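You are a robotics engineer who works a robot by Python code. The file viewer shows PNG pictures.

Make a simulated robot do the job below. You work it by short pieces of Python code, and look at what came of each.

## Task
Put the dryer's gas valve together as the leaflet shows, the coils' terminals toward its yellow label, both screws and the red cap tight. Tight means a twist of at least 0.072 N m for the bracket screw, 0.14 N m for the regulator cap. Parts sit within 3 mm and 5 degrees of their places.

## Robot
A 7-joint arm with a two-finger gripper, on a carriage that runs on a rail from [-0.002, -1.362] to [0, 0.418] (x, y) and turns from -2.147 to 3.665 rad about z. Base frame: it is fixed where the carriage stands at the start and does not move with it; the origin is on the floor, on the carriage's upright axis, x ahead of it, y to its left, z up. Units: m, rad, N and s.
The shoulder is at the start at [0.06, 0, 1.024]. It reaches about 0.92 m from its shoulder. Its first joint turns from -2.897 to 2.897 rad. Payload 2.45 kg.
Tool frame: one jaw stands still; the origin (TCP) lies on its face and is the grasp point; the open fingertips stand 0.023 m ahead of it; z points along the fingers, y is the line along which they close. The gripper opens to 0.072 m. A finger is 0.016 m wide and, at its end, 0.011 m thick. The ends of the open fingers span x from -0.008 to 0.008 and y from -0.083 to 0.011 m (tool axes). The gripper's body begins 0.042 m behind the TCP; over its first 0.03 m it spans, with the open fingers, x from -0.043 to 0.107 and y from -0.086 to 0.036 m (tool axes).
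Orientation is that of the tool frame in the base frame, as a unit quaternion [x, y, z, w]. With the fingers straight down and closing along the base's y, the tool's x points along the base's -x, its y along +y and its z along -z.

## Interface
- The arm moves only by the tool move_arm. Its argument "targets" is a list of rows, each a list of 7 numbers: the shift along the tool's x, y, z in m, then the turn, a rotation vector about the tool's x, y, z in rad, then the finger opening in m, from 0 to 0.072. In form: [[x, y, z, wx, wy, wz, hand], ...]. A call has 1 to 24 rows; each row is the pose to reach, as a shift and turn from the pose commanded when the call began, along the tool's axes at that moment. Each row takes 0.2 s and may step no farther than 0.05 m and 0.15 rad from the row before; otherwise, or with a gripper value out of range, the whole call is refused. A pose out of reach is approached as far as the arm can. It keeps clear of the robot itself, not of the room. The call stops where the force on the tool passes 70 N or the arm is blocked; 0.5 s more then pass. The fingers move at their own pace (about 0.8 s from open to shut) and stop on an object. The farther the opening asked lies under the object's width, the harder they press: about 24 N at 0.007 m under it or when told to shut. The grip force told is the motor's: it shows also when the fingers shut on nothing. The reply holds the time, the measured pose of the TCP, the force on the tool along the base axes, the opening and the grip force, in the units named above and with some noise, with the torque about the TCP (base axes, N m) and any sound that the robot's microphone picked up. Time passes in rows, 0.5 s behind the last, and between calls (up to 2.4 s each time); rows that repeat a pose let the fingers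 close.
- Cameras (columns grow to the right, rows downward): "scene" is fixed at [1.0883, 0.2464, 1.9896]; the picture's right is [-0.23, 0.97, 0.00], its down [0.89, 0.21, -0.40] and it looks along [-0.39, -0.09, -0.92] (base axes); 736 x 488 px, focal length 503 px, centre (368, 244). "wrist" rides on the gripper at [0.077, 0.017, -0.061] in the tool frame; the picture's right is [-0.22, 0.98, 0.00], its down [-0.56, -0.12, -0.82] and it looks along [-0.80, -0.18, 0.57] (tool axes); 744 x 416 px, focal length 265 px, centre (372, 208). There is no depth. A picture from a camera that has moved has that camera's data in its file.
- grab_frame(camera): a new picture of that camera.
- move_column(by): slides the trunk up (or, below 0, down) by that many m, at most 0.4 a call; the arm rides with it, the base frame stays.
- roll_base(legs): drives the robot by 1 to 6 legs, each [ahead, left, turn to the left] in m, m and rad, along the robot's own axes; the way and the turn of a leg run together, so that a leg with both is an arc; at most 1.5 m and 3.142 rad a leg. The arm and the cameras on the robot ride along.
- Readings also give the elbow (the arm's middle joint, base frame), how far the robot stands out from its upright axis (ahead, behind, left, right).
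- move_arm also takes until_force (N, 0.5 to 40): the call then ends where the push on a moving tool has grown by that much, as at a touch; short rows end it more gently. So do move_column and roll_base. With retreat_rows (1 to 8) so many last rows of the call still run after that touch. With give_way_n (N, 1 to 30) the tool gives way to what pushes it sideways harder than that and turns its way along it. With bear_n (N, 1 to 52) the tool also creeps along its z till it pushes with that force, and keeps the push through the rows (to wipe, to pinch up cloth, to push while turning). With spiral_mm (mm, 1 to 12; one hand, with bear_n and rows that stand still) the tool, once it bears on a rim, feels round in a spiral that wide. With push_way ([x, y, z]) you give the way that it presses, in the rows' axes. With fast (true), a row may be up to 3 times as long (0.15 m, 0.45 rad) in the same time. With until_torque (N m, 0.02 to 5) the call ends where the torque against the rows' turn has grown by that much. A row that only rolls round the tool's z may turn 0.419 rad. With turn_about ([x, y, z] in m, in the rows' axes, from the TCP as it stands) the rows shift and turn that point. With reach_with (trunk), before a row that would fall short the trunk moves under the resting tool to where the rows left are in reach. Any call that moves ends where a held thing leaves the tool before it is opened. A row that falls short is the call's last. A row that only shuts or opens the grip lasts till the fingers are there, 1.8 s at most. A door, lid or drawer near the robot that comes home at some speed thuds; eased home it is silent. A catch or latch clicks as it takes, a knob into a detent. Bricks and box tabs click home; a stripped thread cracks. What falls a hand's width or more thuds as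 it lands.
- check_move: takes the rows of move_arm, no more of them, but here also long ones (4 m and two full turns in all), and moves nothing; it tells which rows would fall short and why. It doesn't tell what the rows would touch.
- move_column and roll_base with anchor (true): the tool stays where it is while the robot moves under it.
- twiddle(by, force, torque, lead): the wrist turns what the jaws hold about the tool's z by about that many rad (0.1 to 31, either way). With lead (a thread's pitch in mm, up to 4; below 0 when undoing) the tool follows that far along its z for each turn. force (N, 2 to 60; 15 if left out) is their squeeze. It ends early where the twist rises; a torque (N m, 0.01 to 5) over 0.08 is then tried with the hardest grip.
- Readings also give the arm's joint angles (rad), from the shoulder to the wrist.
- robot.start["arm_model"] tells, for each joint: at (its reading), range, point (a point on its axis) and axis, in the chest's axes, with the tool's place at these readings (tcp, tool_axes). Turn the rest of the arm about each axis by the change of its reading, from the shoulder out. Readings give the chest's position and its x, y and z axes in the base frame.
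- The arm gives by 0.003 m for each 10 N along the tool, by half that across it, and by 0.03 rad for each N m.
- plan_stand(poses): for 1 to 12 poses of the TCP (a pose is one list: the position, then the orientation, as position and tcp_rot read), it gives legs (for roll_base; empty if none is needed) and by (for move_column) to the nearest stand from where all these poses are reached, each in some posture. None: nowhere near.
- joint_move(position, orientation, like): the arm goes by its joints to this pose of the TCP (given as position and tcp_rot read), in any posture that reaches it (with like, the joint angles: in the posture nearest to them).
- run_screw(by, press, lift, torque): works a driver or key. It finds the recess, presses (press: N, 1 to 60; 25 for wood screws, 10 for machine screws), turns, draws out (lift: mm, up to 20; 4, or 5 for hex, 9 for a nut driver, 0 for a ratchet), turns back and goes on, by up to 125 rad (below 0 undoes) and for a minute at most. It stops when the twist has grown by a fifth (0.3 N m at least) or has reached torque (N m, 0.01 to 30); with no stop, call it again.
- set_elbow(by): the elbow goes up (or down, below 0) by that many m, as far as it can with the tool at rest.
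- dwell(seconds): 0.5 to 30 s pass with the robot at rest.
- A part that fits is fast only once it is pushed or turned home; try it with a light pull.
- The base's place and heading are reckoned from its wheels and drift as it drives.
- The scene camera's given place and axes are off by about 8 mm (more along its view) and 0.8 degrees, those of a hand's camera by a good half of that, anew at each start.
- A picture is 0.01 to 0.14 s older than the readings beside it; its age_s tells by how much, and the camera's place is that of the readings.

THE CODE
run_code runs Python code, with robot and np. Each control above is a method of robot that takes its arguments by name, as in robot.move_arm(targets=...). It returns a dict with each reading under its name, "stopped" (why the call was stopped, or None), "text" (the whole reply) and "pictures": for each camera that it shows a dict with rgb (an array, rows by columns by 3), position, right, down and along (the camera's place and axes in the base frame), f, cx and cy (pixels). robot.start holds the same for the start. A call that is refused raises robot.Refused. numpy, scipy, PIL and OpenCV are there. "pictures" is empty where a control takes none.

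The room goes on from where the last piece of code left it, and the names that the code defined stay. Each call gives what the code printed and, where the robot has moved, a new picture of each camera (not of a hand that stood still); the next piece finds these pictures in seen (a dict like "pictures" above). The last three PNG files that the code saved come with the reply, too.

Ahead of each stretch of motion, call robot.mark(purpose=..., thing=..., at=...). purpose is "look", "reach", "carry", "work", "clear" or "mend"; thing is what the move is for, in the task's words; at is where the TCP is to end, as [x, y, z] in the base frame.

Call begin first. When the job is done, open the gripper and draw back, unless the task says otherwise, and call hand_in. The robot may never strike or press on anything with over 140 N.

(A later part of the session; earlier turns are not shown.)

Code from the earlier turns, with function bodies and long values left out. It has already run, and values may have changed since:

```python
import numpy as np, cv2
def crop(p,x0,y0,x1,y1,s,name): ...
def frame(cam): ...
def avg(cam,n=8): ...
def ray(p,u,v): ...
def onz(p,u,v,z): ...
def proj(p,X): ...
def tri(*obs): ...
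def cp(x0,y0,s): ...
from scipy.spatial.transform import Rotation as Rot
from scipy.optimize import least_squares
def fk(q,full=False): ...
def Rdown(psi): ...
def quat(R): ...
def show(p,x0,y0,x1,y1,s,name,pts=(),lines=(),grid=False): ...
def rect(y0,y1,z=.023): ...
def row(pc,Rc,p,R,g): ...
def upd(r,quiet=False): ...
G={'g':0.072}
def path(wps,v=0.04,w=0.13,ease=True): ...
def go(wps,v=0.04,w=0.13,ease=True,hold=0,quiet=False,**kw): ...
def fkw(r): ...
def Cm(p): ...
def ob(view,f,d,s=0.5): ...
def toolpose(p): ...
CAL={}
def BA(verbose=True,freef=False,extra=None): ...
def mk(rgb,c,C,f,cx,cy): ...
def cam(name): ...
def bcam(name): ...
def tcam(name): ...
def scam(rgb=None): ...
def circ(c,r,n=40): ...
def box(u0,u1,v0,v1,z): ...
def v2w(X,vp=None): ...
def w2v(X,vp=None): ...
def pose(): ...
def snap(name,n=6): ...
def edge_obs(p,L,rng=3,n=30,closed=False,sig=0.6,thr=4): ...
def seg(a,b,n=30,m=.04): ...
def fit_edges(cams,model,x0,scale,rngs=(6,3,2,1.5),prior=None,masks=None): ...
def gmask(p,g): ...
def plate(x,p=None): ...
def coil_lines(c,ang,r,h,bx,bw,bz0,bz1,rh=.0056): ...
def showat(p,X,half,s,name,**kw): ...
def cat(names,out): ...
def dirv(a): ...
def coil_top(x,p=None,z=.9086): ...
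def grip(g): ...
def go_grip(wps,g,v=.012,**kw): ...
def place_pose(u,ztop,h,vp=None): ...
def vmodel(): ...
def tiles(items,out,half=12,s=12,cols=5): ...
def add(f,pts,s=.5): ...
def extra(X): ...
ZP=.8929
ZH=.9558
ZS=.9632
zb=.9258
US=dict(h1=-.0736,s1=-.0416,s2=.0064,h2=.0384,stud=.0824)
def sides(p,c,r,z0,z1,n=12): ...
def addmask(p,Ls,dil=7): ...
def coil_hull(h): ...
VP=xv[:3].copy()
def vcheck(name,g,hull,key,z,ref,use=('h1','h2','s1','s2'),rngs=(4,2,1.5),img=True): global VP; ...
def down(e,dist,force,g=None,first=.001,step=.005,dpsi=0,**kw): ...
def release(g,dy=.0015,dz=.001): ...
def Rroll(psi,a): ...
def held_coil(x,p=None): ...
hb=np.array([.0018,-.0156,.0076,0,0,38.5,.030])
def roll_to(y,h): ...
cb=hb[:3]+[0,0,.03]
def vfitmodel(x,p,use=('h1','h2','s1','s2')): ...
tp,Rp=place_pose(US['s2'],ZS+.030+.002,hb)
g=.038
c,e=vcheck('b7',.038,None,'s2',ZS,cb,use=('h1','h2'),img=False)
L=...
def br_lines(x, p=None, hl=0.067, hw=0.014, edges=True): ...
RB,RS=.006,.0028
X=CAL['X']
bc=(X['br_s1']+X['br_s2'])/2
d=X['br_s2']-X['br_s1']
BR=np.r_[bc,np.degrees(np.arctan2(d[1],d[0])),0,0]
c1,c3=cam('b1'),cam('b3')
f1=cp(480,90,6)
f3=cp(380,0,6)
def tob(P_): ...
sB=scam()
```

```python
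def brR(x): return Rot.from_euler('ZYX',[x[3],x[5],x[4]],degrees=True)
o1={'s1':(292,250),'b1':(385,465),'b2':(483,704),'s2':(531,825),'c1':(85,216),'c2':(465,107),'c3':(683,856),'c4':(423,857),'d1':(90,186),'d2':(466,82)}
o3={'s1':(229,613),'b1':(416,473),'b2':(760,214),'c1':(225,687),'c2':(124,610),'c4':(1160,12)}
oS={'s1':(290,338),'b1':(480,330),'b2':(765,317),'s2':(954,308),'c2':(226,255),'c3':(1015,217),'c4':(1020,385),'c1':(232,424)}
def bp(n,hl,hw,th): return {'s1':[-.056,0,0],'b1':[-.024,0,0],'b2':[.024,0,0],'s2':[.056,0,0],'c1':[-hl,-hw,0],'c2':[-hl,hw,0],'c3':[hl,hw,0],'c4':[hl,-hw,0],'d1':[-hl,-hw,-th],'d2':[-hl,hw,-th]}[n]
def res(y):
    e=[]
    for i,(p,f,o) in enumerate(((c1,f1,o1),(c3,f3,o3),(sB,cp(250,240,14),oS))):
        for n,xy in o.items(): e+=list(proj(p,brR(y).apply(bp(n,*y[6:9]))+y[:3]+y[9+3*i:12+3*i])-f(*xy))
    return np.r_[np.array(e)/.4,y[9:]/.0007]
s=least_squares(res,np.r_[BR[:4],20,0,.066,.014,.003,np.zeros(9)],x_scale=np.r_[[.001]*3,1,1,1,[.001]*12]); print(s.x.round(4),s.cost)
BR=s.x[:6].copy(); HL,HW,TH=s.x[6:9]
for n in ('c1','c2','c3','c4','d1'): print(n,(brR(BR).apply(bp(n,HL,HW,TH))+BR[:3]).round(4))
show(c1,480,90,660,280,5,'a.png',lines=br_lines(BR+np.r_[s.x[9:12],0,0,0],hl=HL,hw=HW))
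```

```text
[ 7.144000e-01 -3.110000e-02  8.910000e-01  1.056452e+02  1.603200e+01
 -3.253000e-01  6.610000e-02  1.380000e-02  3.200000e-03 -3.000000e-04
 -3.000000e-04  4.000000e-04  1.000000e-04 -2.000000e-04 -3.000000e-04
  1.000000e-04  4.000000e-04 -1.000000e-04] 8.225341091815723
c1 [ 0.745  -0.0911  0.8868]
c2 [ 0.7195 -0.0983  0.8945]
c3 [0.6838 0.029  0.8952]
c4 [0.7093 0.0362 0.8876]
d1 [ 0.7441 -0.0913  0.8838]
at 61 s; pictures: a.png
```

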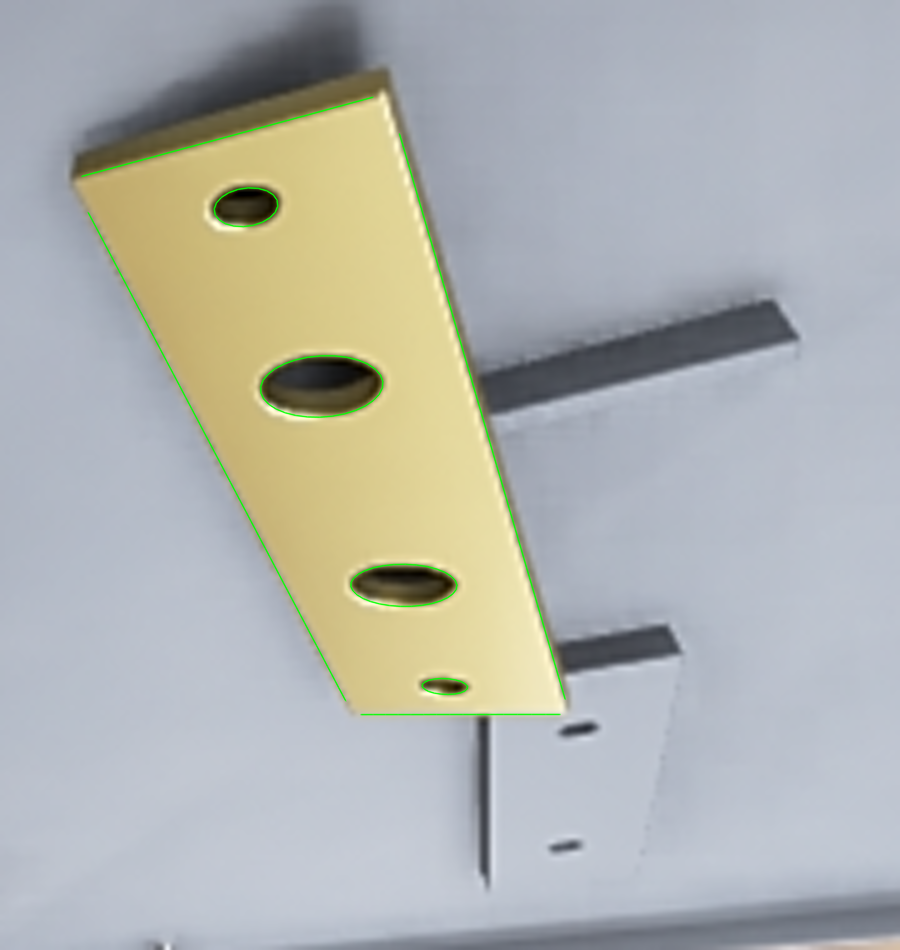

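```python
def b2w(u,v,z): return np.r_[(BR[:3]+u*dirv(BR[3])+v*dirv(BR[3]+90))[:2],z]
print('pad',tob(onz(c1,*f1(588,860),.8898)),tob(onz(c1,*f1(588,1068),.8898)),tob(onz(c1,*f1(820,783),.8898)))
Rr=Rdown(BR[3]); tr=b2w(.0105,-.0275,.884+.023)
robot.mark(purpose='reach',thing='bracket',at=tr.round(4).tolist())
go([([.705,.44,1.03],Rdown(97),.042),([.68,.31,1.035],Rdown(102),.046)])
roll_to(.15,0)
go([(tr+[0,0,.035],Rr,.046)])
c=gmask(snap('r1'),.046)
xb=fit_edges([c],lambda x,p:br_lines(x,hl=.066,hw=.0138),BR,[.001]*3+[1]*3,rngs=(5,3,2),prior=[.01,.01,.0005,2,1,.3])
show(c,220,0,470,230,5,'a.png',lines=br_lines(xb,hl=.066,hw=.0138))
```

```text
pad [73.6  4.4 -1.2] [150.7  -5.8  -1.2] [65.8 28.9 -1.2]
p=[0.6816 0.3094 1.0331] psi=102.1 z=[-0.002  0.004 -1.   ] | t: 63.1 | force: [-0.4, 1.7, -0.3] | moment: [-0.01, 0.0, 0.0] | grip_width: 0.0449 | grip_force: 0.1 | joint angles: [-0.024, 0.885, -0.379, 1.241, -0.019, 1.271, 0.625] | elbow: [0.3982, 0.4106, 1.3379] | joints allow a turn about the tool's z of: [3.665, -4.189] | trunk travel left (down, up): [-0.59, 0.0] | robot x, y, heading: [-0.0011, 0.4135, -0.0]
p=[0.6834 0.0494 1.0321] psi=102.2 z=[-0.003  0.003 -1.   ] | t: 65.2 | force: [0.2, 0.1, -0.4] | moment: [0.0, -0.01, -0.04] | grip_width: 0.0449 | grip_force: 0.0 | joint angles: [-0.026, 0.885, -0.38, 1.241, -0.019, 1.271, 0.628] | elbow: [0.3976, 0.1493, 1.3342] | trunk travel left (down, up): [-0.589, 0.001] | robot x, y, heading: [-0.0, 0.1501, 0.007]
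p=[ 0.7356 -0.0104  0.9411] psi=105.5 z=[-0.     0.003 -1.   ] | t: 67.3 | force: [0.3, -0.2, -0.6] | moment: [0.0, 0.0, -0.03] | grip_width: 0.0449 | grip_force: 0.0 | joint angles: [0.12, 1.183, -0.337, 0.866, -0.031, 1.344, 0.524] | elbow: [0.4492, 0.0961, 1.2278] | joints allow a turn about the tool's z of: [2.967, -3.84] | trunk travel left (down, up): [-0.589, 0.001] | robot x, y, heading: [0.0026, 0.1537, 0.005]
fit [0.71378, -0.03111, 0.8913, 105.5115, 16.09629, -0.35575] n 221 inl 195 med 0.16 sd [4e-05, 0.0001, 0.00016, 0.05889, 0.57889, 0.13753]
at 67 s; pictures: scene, wrist, a.png
```

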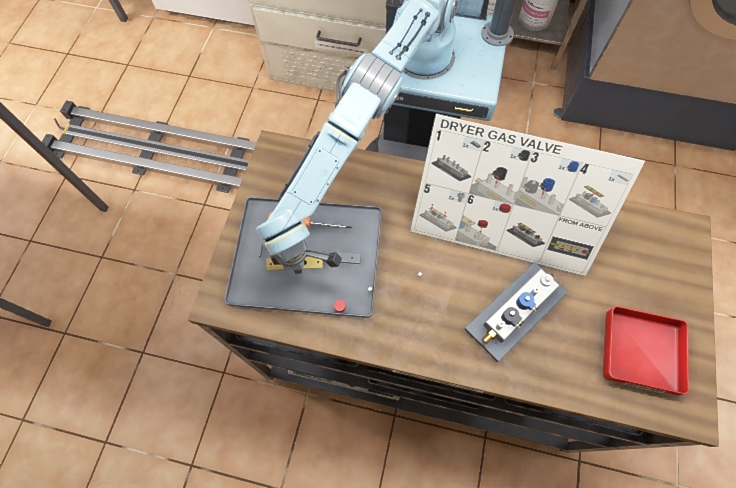

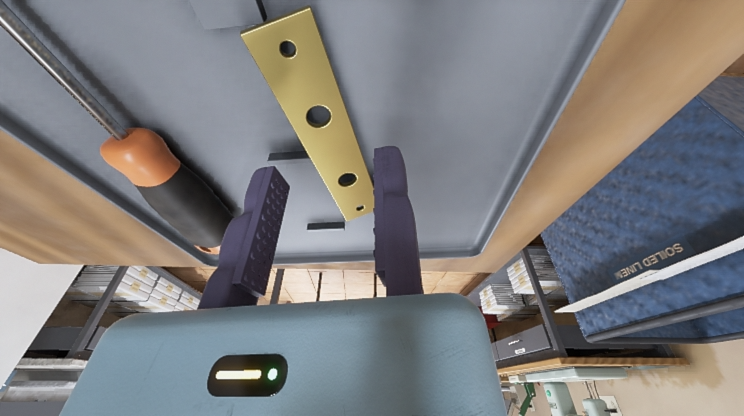

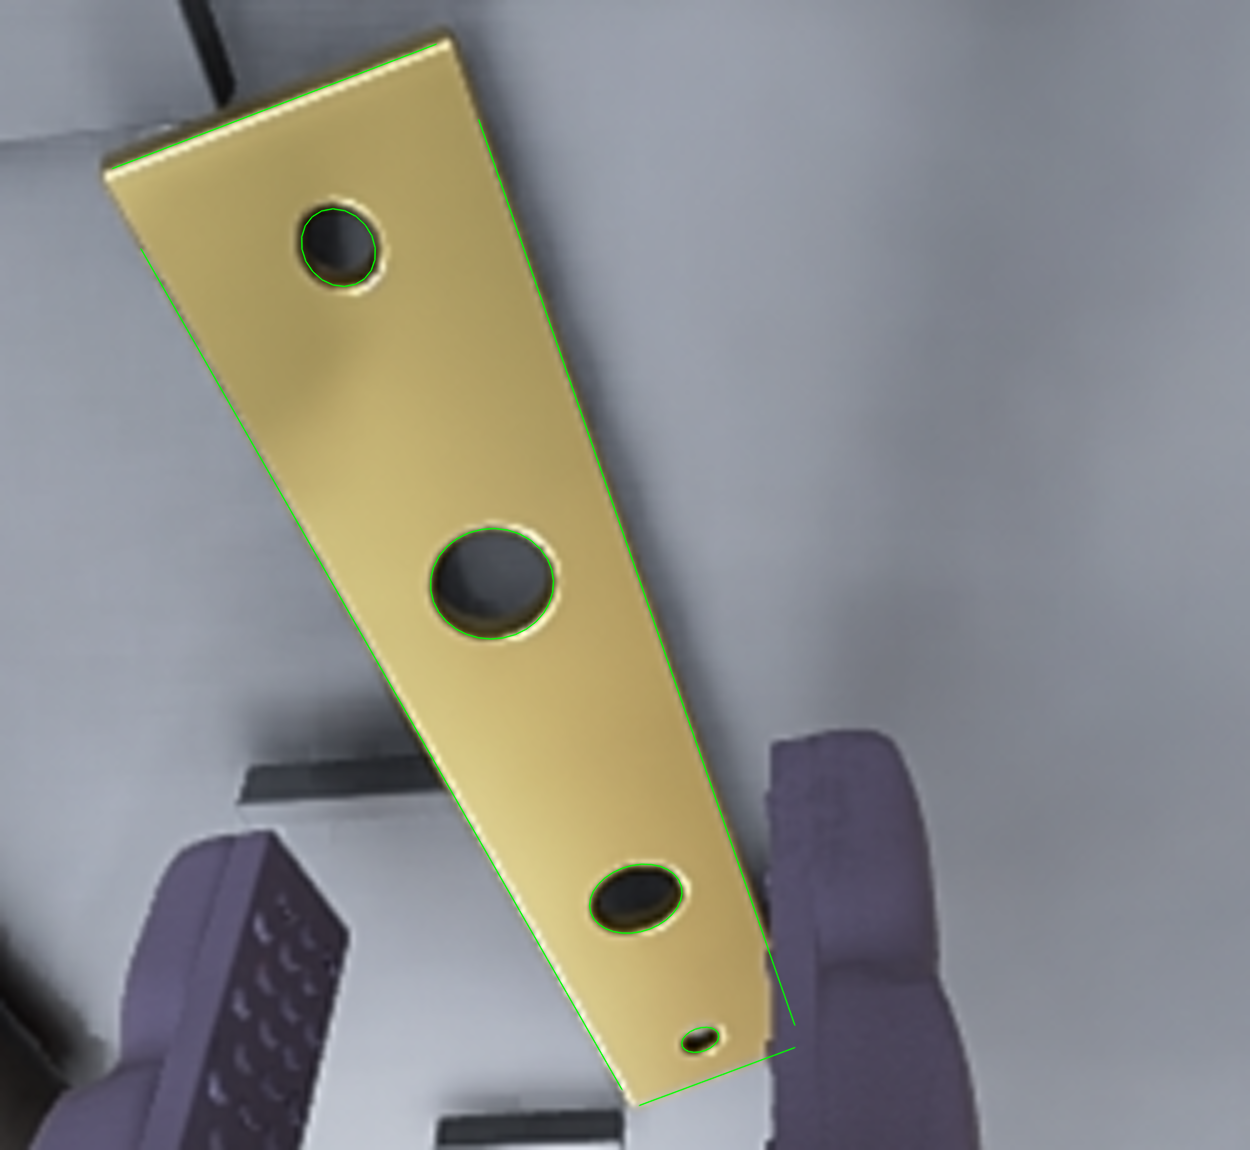

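```python
BR=xb.copy(); f=cp(220,0,5)
print('rib top',tob(onz(c,*f(238,803),.8898)),tob(onz(c,*f(446,790),.8898)),'foot',tob(onz(c,*f(250,766),.884)),'pad corner',tob(onz(c,*f(224,120),.8898)),tob(onz(c,*f(238,88),.884)))
Rr=Rdown(BR[3]); tr=b2w(.0095,-.0295,.884+.023)
go([(tr+[0,0,.016],Rr,.049,.01),(tr+[0,0,.003],Rr,.049,.005),(tr-[0,0,.004],Rr,.049,.0015)],ease=False,until_force=3)
c=gmask(snap('r2'),.049)
xb=fit_edges([c],lambda x,p:br_lines(x,hl=.066,hw=.0138),BR,[.001]*3+[1]*3,rngs=(5,3,2),prior=[.01,.01,.0005,2,1,.3])
print(c['tp'],c['tR'][:,2],tob(c['tp']))
show(c,180,20,470,250,4,'a.png')
```

```text
rib top [ 1.3 41.4 -1.5] [-2.2 16.6 -1.5] foot [ 1.7 41.1 -7.3] pad corner [65.5  4.8 -1.5] [65.6  5.1 -7.3]
p=[ 0.7417 -0.0155  0.9071] psi=105.6 z=[ 0.001 -0.006 -1.   ] | t: 69.9 | force: [-1.1, 0.3, 0.0] | moment: [0.01, -0.03, 0.02] | grip_width: 0.0476 | grip_force: 0.1 | joint angles: [0.133, 1.255, -0.333, 0.81, -0.021, 1.318, 0.541] | elbow: [0.4556, 0.0878, 1.2002] | joints allow a turn about the tool's z of: [2.793, -3.84] | trunk travel left (down, up): [-0.589, 0.001] | robot x, y, heading: [0.0026, 0.1537, 0.005] | stopped in row 9: the force on the tool changed by as much as was asked; the commanded pose now lies on the row's line, as far along as the tool got
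fit [0.71462, -0.03218, 0.89099, 105.51991, 16.27563, -0.36478] n 224 inl 196 med 0.18 sd [4e-05, 9e-05, 0.00011, 0.05789, 0.34499, 0.09477]
[ 0.74226475 -0.01620118  0.90741226] [-5.26806611e-05 -3.88107058e-03 -9.99992467e-01] [  6.7 -31.4  16.1]
at 70 s; pictures: scene, wrist, a.png
```

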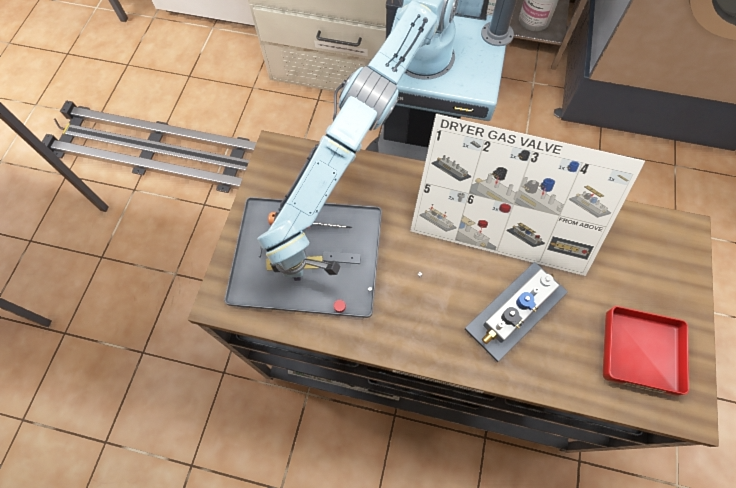

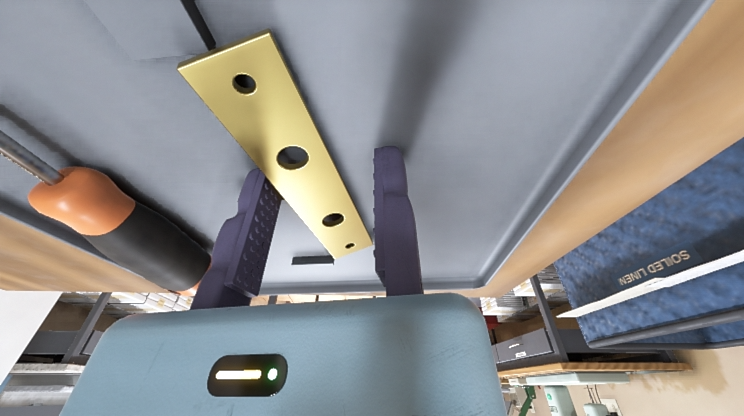

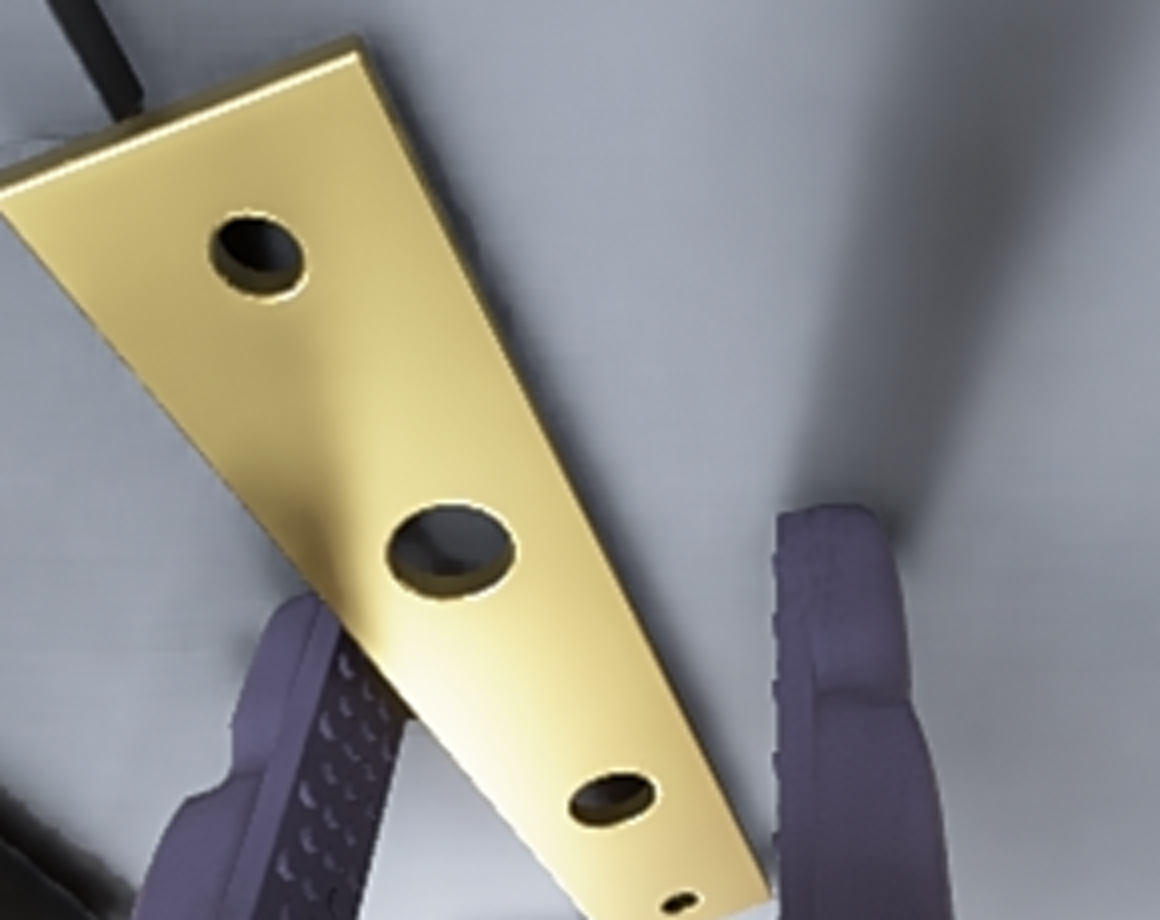

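```python
upd(robot.move_arm(targets=[[0,0,-.0002,0,0,0,g] for g in (.044,.040,.036,.0315)])); G['g']=.0315
c=gmask(snap('r3'),.032)
show(c,180,20,470,250,4,'a.png')
x0_=np.r_[b2w(0,-.014,.887),BR[3],0,0]
xb=fit_edges([c],lambda x,p:br_lines(x,hl=.066,hw=.0138),x0_,[.001]*3+[1]*3,rngs=(10,5,3,2),prior=[.01,.01,.005,2,5,1])
```

```text
p=[ 0.7424 -0.0159  0.9088] psi=105.5 z=[-0.001 -0.004 -1.   ] | t: 71.3 | force: [-0.9, 0.1, 0.1] | mean force: [-0.31, 0.03, 0.1] | moment: [0.02, 0.0, 0.03] | grip_width: 0.0323 | grip_force: 0.1 | joint angles: [0.133, 1.253, -0.335, 0.81, -0.021, 1.319, 0.539] | elbow: [0.4556, 0.0916, 1.1955] | joints allow a turn about the tool's z of: [2.793, -3.84] | trunk travel left (down, up): [-0.589, 0.001] | robot x, y, heading: [0.0026, 0.1537, 0.005]
fit [0.72689, -0.02858, 0.88639, 100.93897, -0.12294, 0.59062] n 195 inl 157 med 0.18 sd [3e-05, 9e-05, 0.00012, 0.0507, 0.36593, 0.09875]
at 71 s; pictures: scene, wrist, a.png
```

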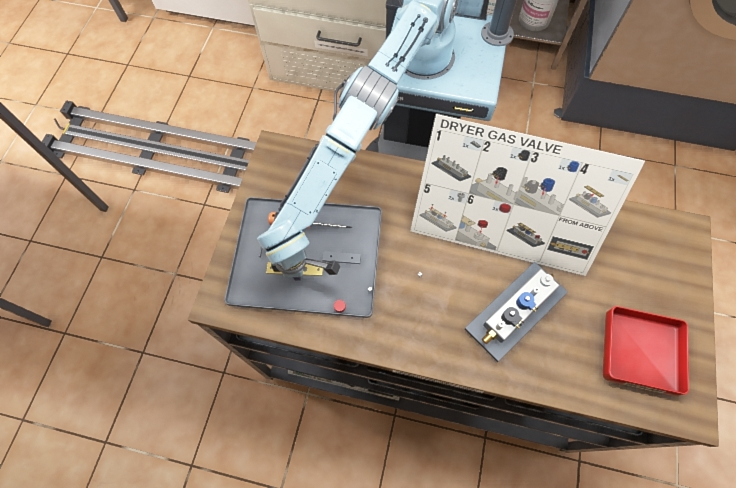

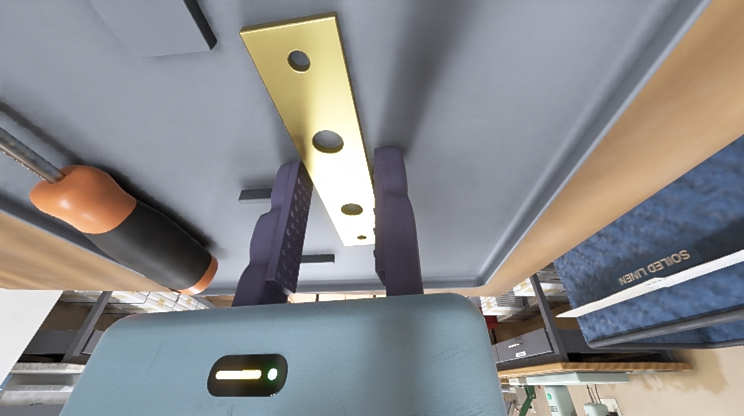

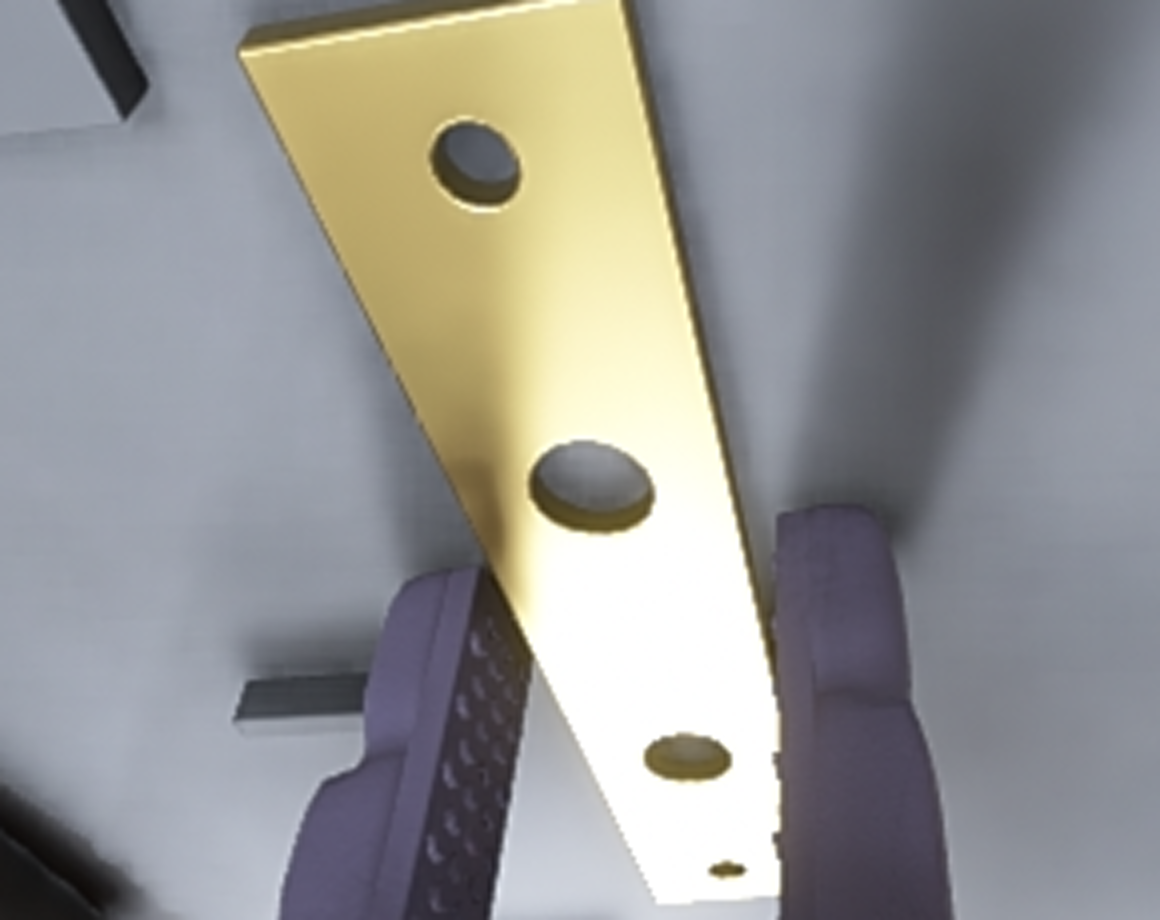

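```python
upd(robot.move_arm(targets=[[0,0,.0006,0,0,0,.0315],[0,0,.0006,0,0,0,.018]])); G['g']=.018
snap('r4')
def held_br(x,p=None): return br_lines(x,hl=.066,hw=.0138)
hr=fit_edges([gmask(tcam('r4'),.028)],held_br,[-.009,-.0138,.0205,0,0,0],[.001]*3+[1]*3,rngs=(8,5,3,2,1.5),prior=[.01,.01,.005,2,3,2])
robot.mark(purpose='carry',thing='bracket',at=v2w([-.0176+.009,-.0138,.98]).round(4).tolist())
p,R=pose()
go([(p+[0,0,.015],R,.018,.008),(p+[-.015,.01,.07],R,.018,.025),([.68,.06,1.03],Rdown(120),.018,.035)])
c=snap('r5')
t=gmask(tcam('r5'),.028)
hr=fit_edges([t],held_br,hr,[.001]*3+[1]*3,rngs=(5,3,2,1.5),prior=[.01,.01,.005,2,3,2])
show(t,180,0,470,260,4,'a.png',lines=held_br(hr))
```

```text
p=[ 0.7424 -0.0158  0.9072] psi=105.5 z=[-0.001 -0.004 -1.   ] | t: 72.0 | force: [-0.5, 0.2, 0.5] | moment: [0.05, 0.03, 0.01] | grip_width: 0.0277 | grip_force: 22.3 | joint angles: [0.133, 1.255, -0.333, 0.81, -0.021, 1.318, 0.541] | elbow: [0.4531, 0.0907, 1.1998] | joints allow a turn about the tool's z of: [2.793, -3.84] | trunk travel left (down, up): [-0.589, 0.001] | robot x, y, heading: [0.0026, 0.1537, 0.005]
fit [-0.007, -0.01413, 0.02107, -0.48525, -0.27101, -0.33506] n 141 inl 125 med 0.11 sd [7e-05, 5e-05, 0.00012, 0.06466, 0.34599, 0.12447]
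p=[0.6802 0.0611 1.0302] psi=119.7 z=[ 0.005  0.001 -1.   ] | t: 74.2 | force: [1.2, 0.2, -1.4] | moment: [0.04, -0.02, 0.01] | grip_width: 0.0273 | grip_force: 21.8 | joint angles: [-0.003, 0.864, -0.298, 1.271, -0.072, 1.227, 0.391] | elbow: [0.3966, 0.1439, 1.3424] | joints allow a turn about the tool's z of: [4.014, -3.84] | trunk travel left (down, up): [-0.589, 0.001] | robot x, y, heading: [0.0026, 0.1537, 0.005]
fit [-0.00706, -0.01422, 0.02118, -0.39743, 0.03764, -0.1668] n 144 inl 124 med 0.11 sd [9e-05, 6e-05, 0.00014, 0.06688, 0.36135, 0.14533]
at 74 s; pictures: scene, wrist, a.png
```

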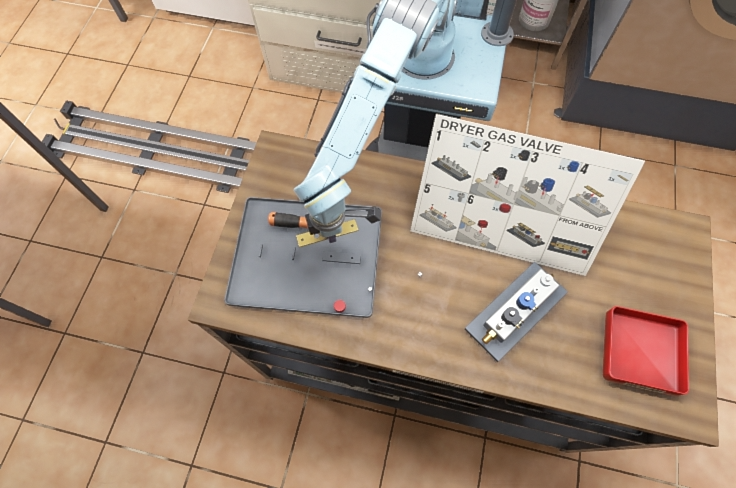

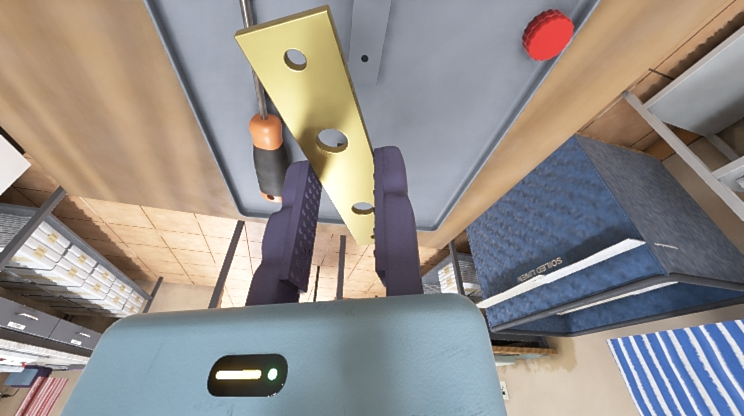

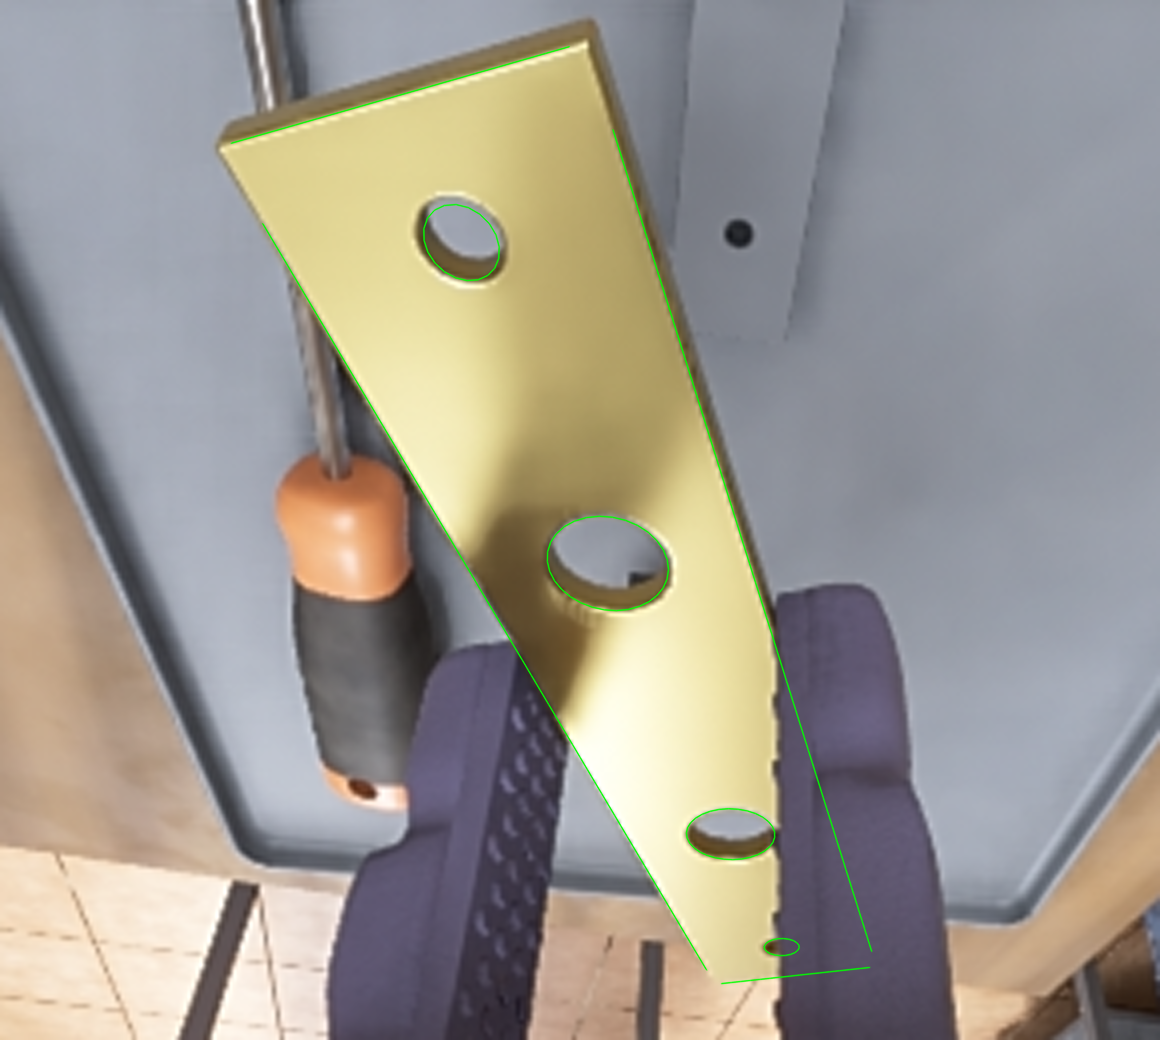

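```python
RB,RS=.0061,.0032
hr=fit_edges([t],held_br,hr,[.001]*3+[1]*3,rngs=(2,1.5),prior=[.01,.01,.005,2,.5,.3])
US['mid']=-.0176
def br_pose(ztop):
    R=Rdown(VP[2]+hr[3]); return v2w([US['mid'],0,ztop])-R@hr[:3],R
roll_to(.412,.01)
tp,Rp=br_pose(ZS+.003+.022)
go([(tp+[-.012,-.04,.012],Rdown(140),.018),(tp,Rp,.018,.025)])
def br_hull(): return [brR(hr).apply(box(-.067,.067,-.0145,.0145,z))+hr[:3] for z in (0,.003)]
def vfit2(x,p,use=()):
    L=plate(x[:3]); c_=v2w([US['stud'],0,0],x[:3]); L+=[circ(c_+[0,0,ZBOSS],RBOSS,50)]
    for k in ('h1','h2'):
        c_=v2w([US[k],0,0],x[:3]); L+=[circ(c_+[0,0,ZH],.00222,30),circ(c_+[0,0,ZH],.00615,30)]
    return [l+[0,0,x[3]] for l in L]
c=addmask(gmask(snap('r6'),.028),br_hull())
ZBOSS,RBOSS=.9378,.013
show(c,150,0,520,260,4,'a.png',lines=vfit2(np.r_[VP,0],c))
```

```text
fit [-0.00705, -0.01419, 0.02115, -0.42202, 0.03793, -0.20388] n 154 inl 132 med 0.15 sd [7e-05, 5e-05, 0.00011, 0.0645, 0.29637, 0.12556]
p=[0.6804 0.322  1.0301] psi=119.8 z=[ 0.003  0.005 -1.   ] | t: 76.5 | force: [-0.8, -0.2, -0.7] | moment: [-0.01, 0.01, 0.01] | grip_width: 0.0273 | grip_force: 21.8 | joint angles: [-0.003, 0.866, -0.298, 1.267, -0.072, 1.229, 0.391] | elbow: [0.3918, 0.4046, 1.3428] | trunk travel left (down, up): [-0.589, 0.001] | robot x, y, heading: [0.0009, 0.4102, 0.009]
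p=[0.7275 0.4977 1.0098] psi=145.1 z=[-0.001 -0.004 -1.   ] | t: 78.5 | force: [1.1, -0.5, -0.6] | moment: [0.0, -0.01, 0.0] | grip_width: 0.0273 | grip_force: 22.4 | joint angles: [-0.204, 1.011, -0.199, 1.0, -0.201, 1.353, 0.26] | elbow: [0.4191, 0.4824, 1.2912] | joints allow a turn about the tool's z of: [4.014, -3.665] | trunk travel left (down, up): [-0.589, 0.001] | robot x, y, heading: [0.0009, 0.4105, 0.009]
at 79 s; pictures: scene, wrist, a.png
```

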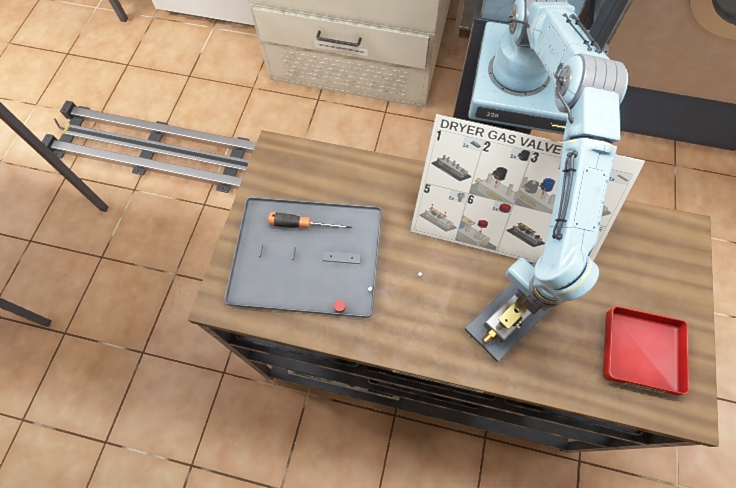

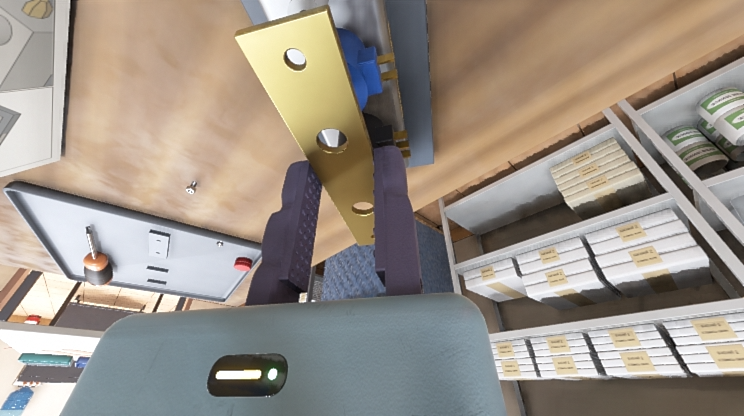

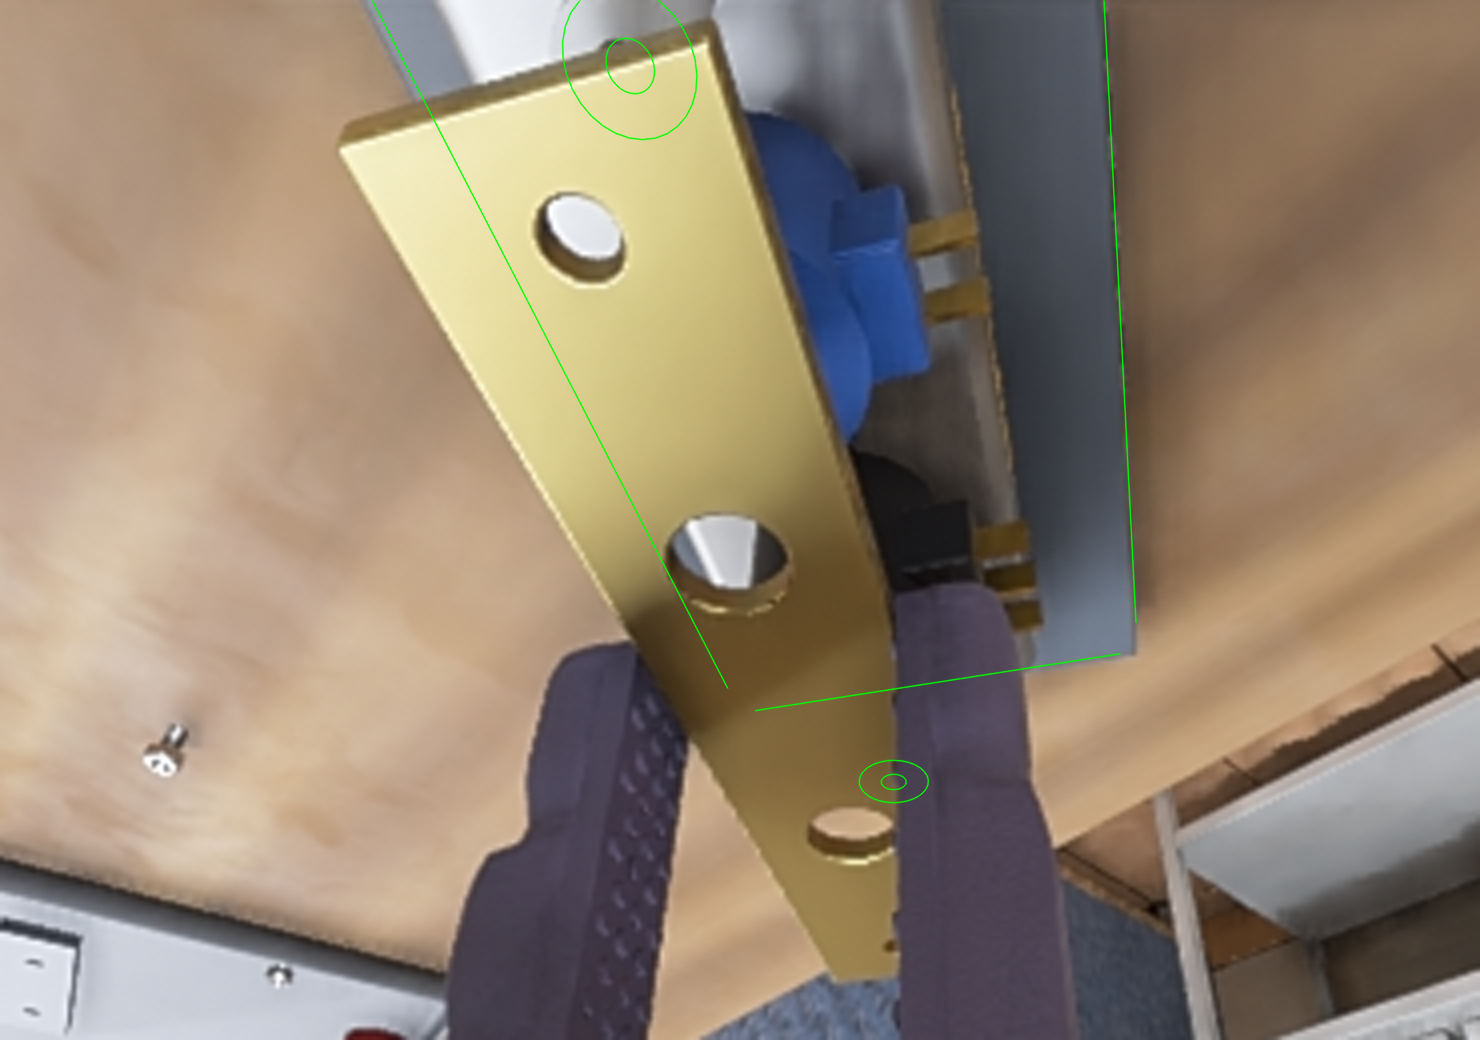

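```python
def plate(x,p=None):
    b=box(-.1170,.1170,-.0498,.0498,ZP-.0003); return [v2w(seg(b[i],b[i+1],80 if i%2==0 else 40),x) for i in range(4)]
xv=fit_edges([c],vfit2,np.r_[VP,0],[.001,.001,1,.001],rngs=(4,2,1.5),prior=[.01,.01,.05,.0002]); VP=xv[:3].copy()
tp,Rp=br_pose(ZS+.003+.002)
go([(tp,Rp,.018)],v=.01)
c=addmask(gmask(snap('r7'),.028),br_hull())
xv=fit_edges([c],vfit2,np.r_[VP,0],[.001,.001,1,.001],rngs=(4,2,1.5),prior=[.01,.01,.05,.0002]); VP=xv[:3].copy()
for k,s_ in (('s1',-1),('s2',1)): print(k,((c['tR'].T@(v2w([US[k],0,ZS+xv[3]])-c['tp'])-(brR(hr).apply([s_*.024,0,.003])+hr[:3]))*1e3).round(2))
print(c['tR'][:,2])
show(c,220,0,460,250,5,'a.png',lines=vfit2(xv,c)+[circ(v2w([US[k],0,ZS+xv[3]]),.0042) for k in('s1','s2')])
```

```text
fit [0.71111, 0.48906, 145.34803, -0.00082] n 53 inl 40 med 0.18 sd [0.00038, 0.00029, 0.06082, 0.00035]
p=[0.7285 0.4942 0.9883] psi=144.7 z=[-0.004  0.001 -1.   ] | t: 79.8 | force: [-1.5, -0.4, -0.3] | moment: [0.01, -0.01, -0.05] | grip_width: 0.0273 | grip_force: 22.3 | joint angles: [-0.195, 1.035, -0.192, 1.014, -0.178, 1.307, 0.271] | elbow: [0.4245, 0.4815, 1.2812] | joints allow a turn about the tool's z of: [3.84, -3.665] | trunk travel left (down, up): [-0.589, 0.001] | robot x, y, heading: [0.0009, 0.4105, 0.009]
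fit [0.71161, 0.48997, 145.335, -0.00091] n 55 inl 42 med 0.18 sd [0.00038, 0.0003, 0.06496, 0.00031]
s1 [0.03 0.95 2.44]
s2 [0.03 0.82 2.39]
[-0.00187691  0.0016834  -0.99999682]
at 80 s; pictures: scene, wrist, a.png
```

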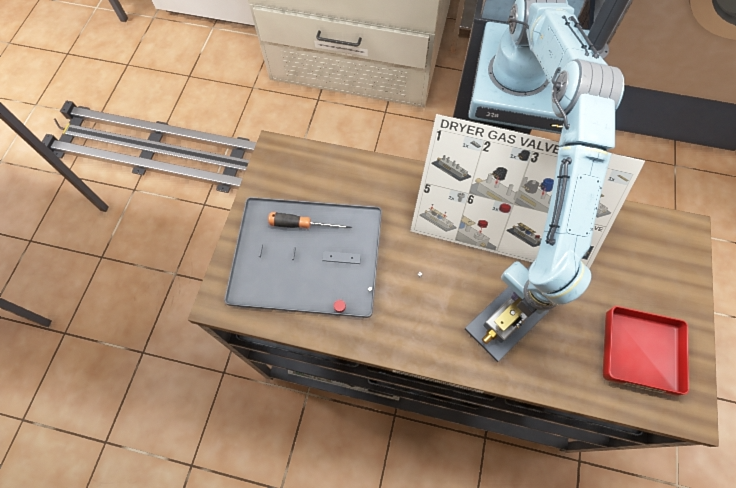

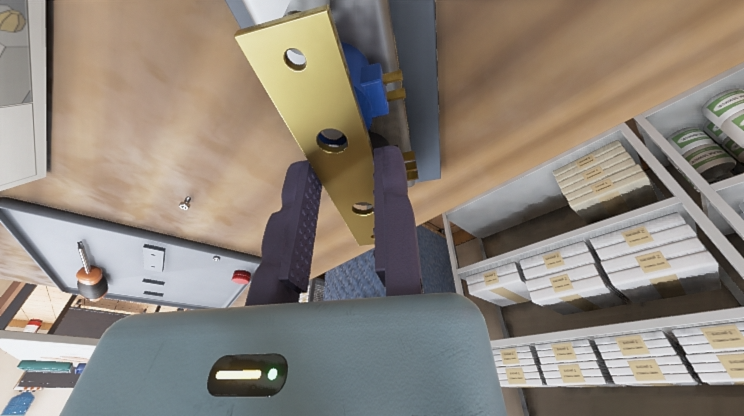

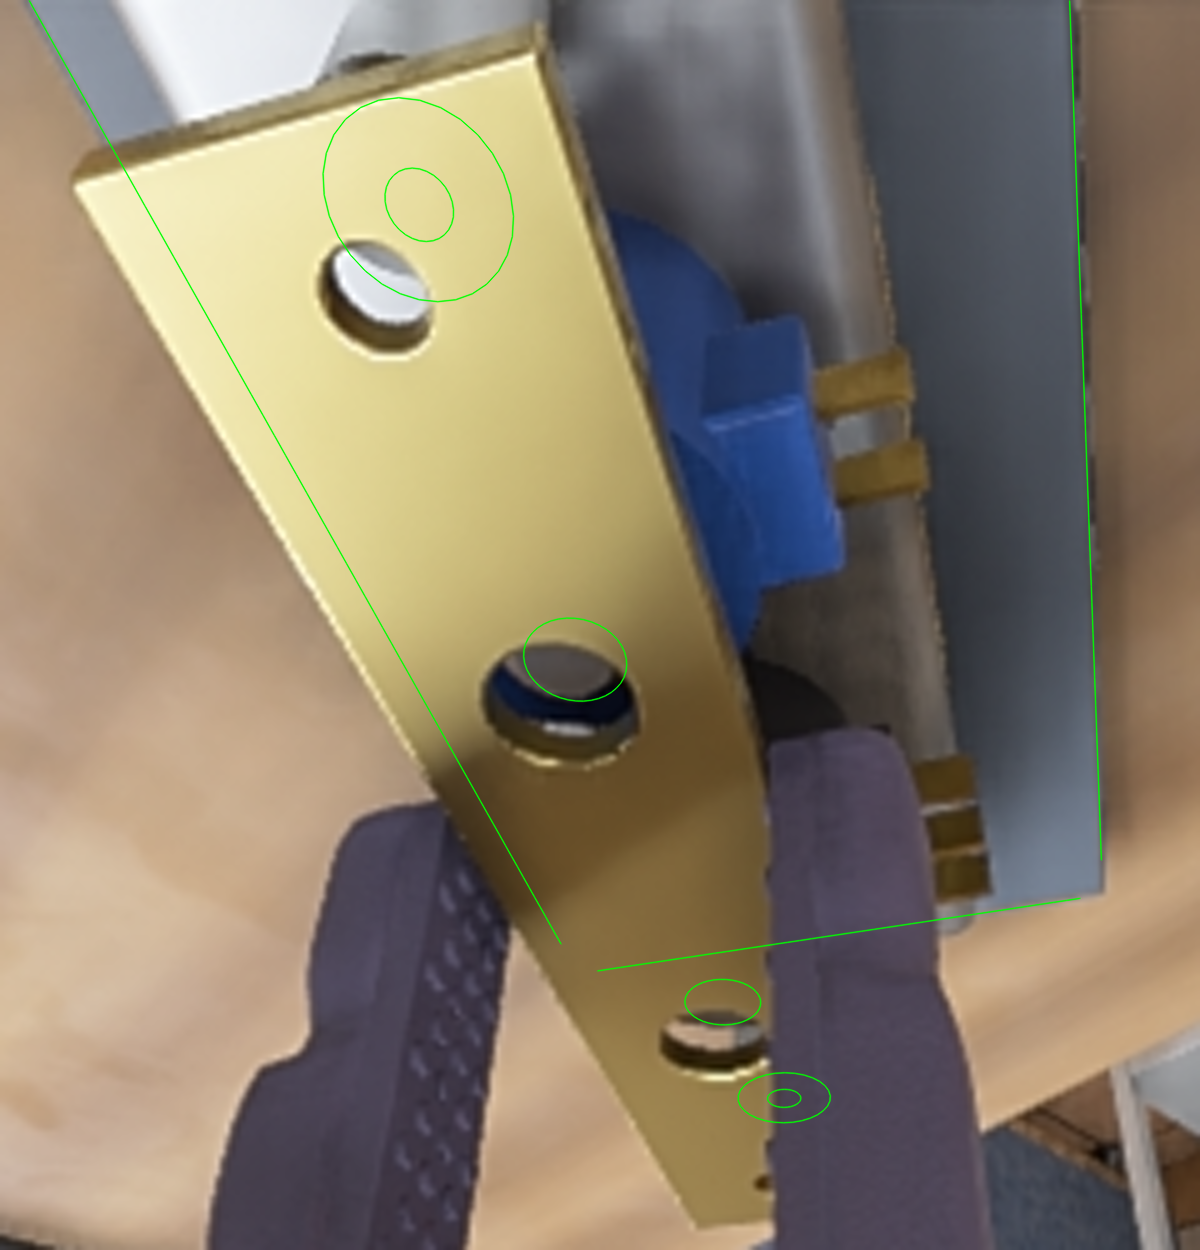

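```python
t=tcam('r7'); t['rgb']=(255*(t['rgb']/255.)**.6).astype(np.uint8)
def ov(dx,dy,dz):
    L=[]
    for s_ in (-1,1):
        o=brR(hr).apply([s_*.024,0,.003])+hr[:3]+[dx,dy,dz]; L+=[circ(o,.0041),circ(o+[0,0,.0015],.0052)]
    o=brR(hr).apply([.056,0,.003])+hr[:3]+[dx,dy,dz+ZS-ZH]; L+=[circ(o,.00615)]
    return L
L=ov(.0006,.0004,.002)
for i,u in enumerate((.056,.024,-.024)): showat(t,hr[:3]+[u,0,.002],22,11,f't{i}.png',lines=L)
cat(['t0.png','t1.png','t2.png'],'a.png')
for i,u in enumerate((.056,.024,-.024)): showat(t,hr[:3]+[u,0,.002],22,11,f't{i}.png')
cat(['t0.png','t1.png','t2.png'],'b.png')
```

```text
t0.png cp (275, 35, 11)
t1.png cp (310, 116, 11)
t2.png cp (340, 183, 11)
t0.png cp (275, 35, 11)
t1.png cp (310, 116, 11)
t2.png cp (340, 183, 11)
at 80 s; pictures: a.png, b.png
```

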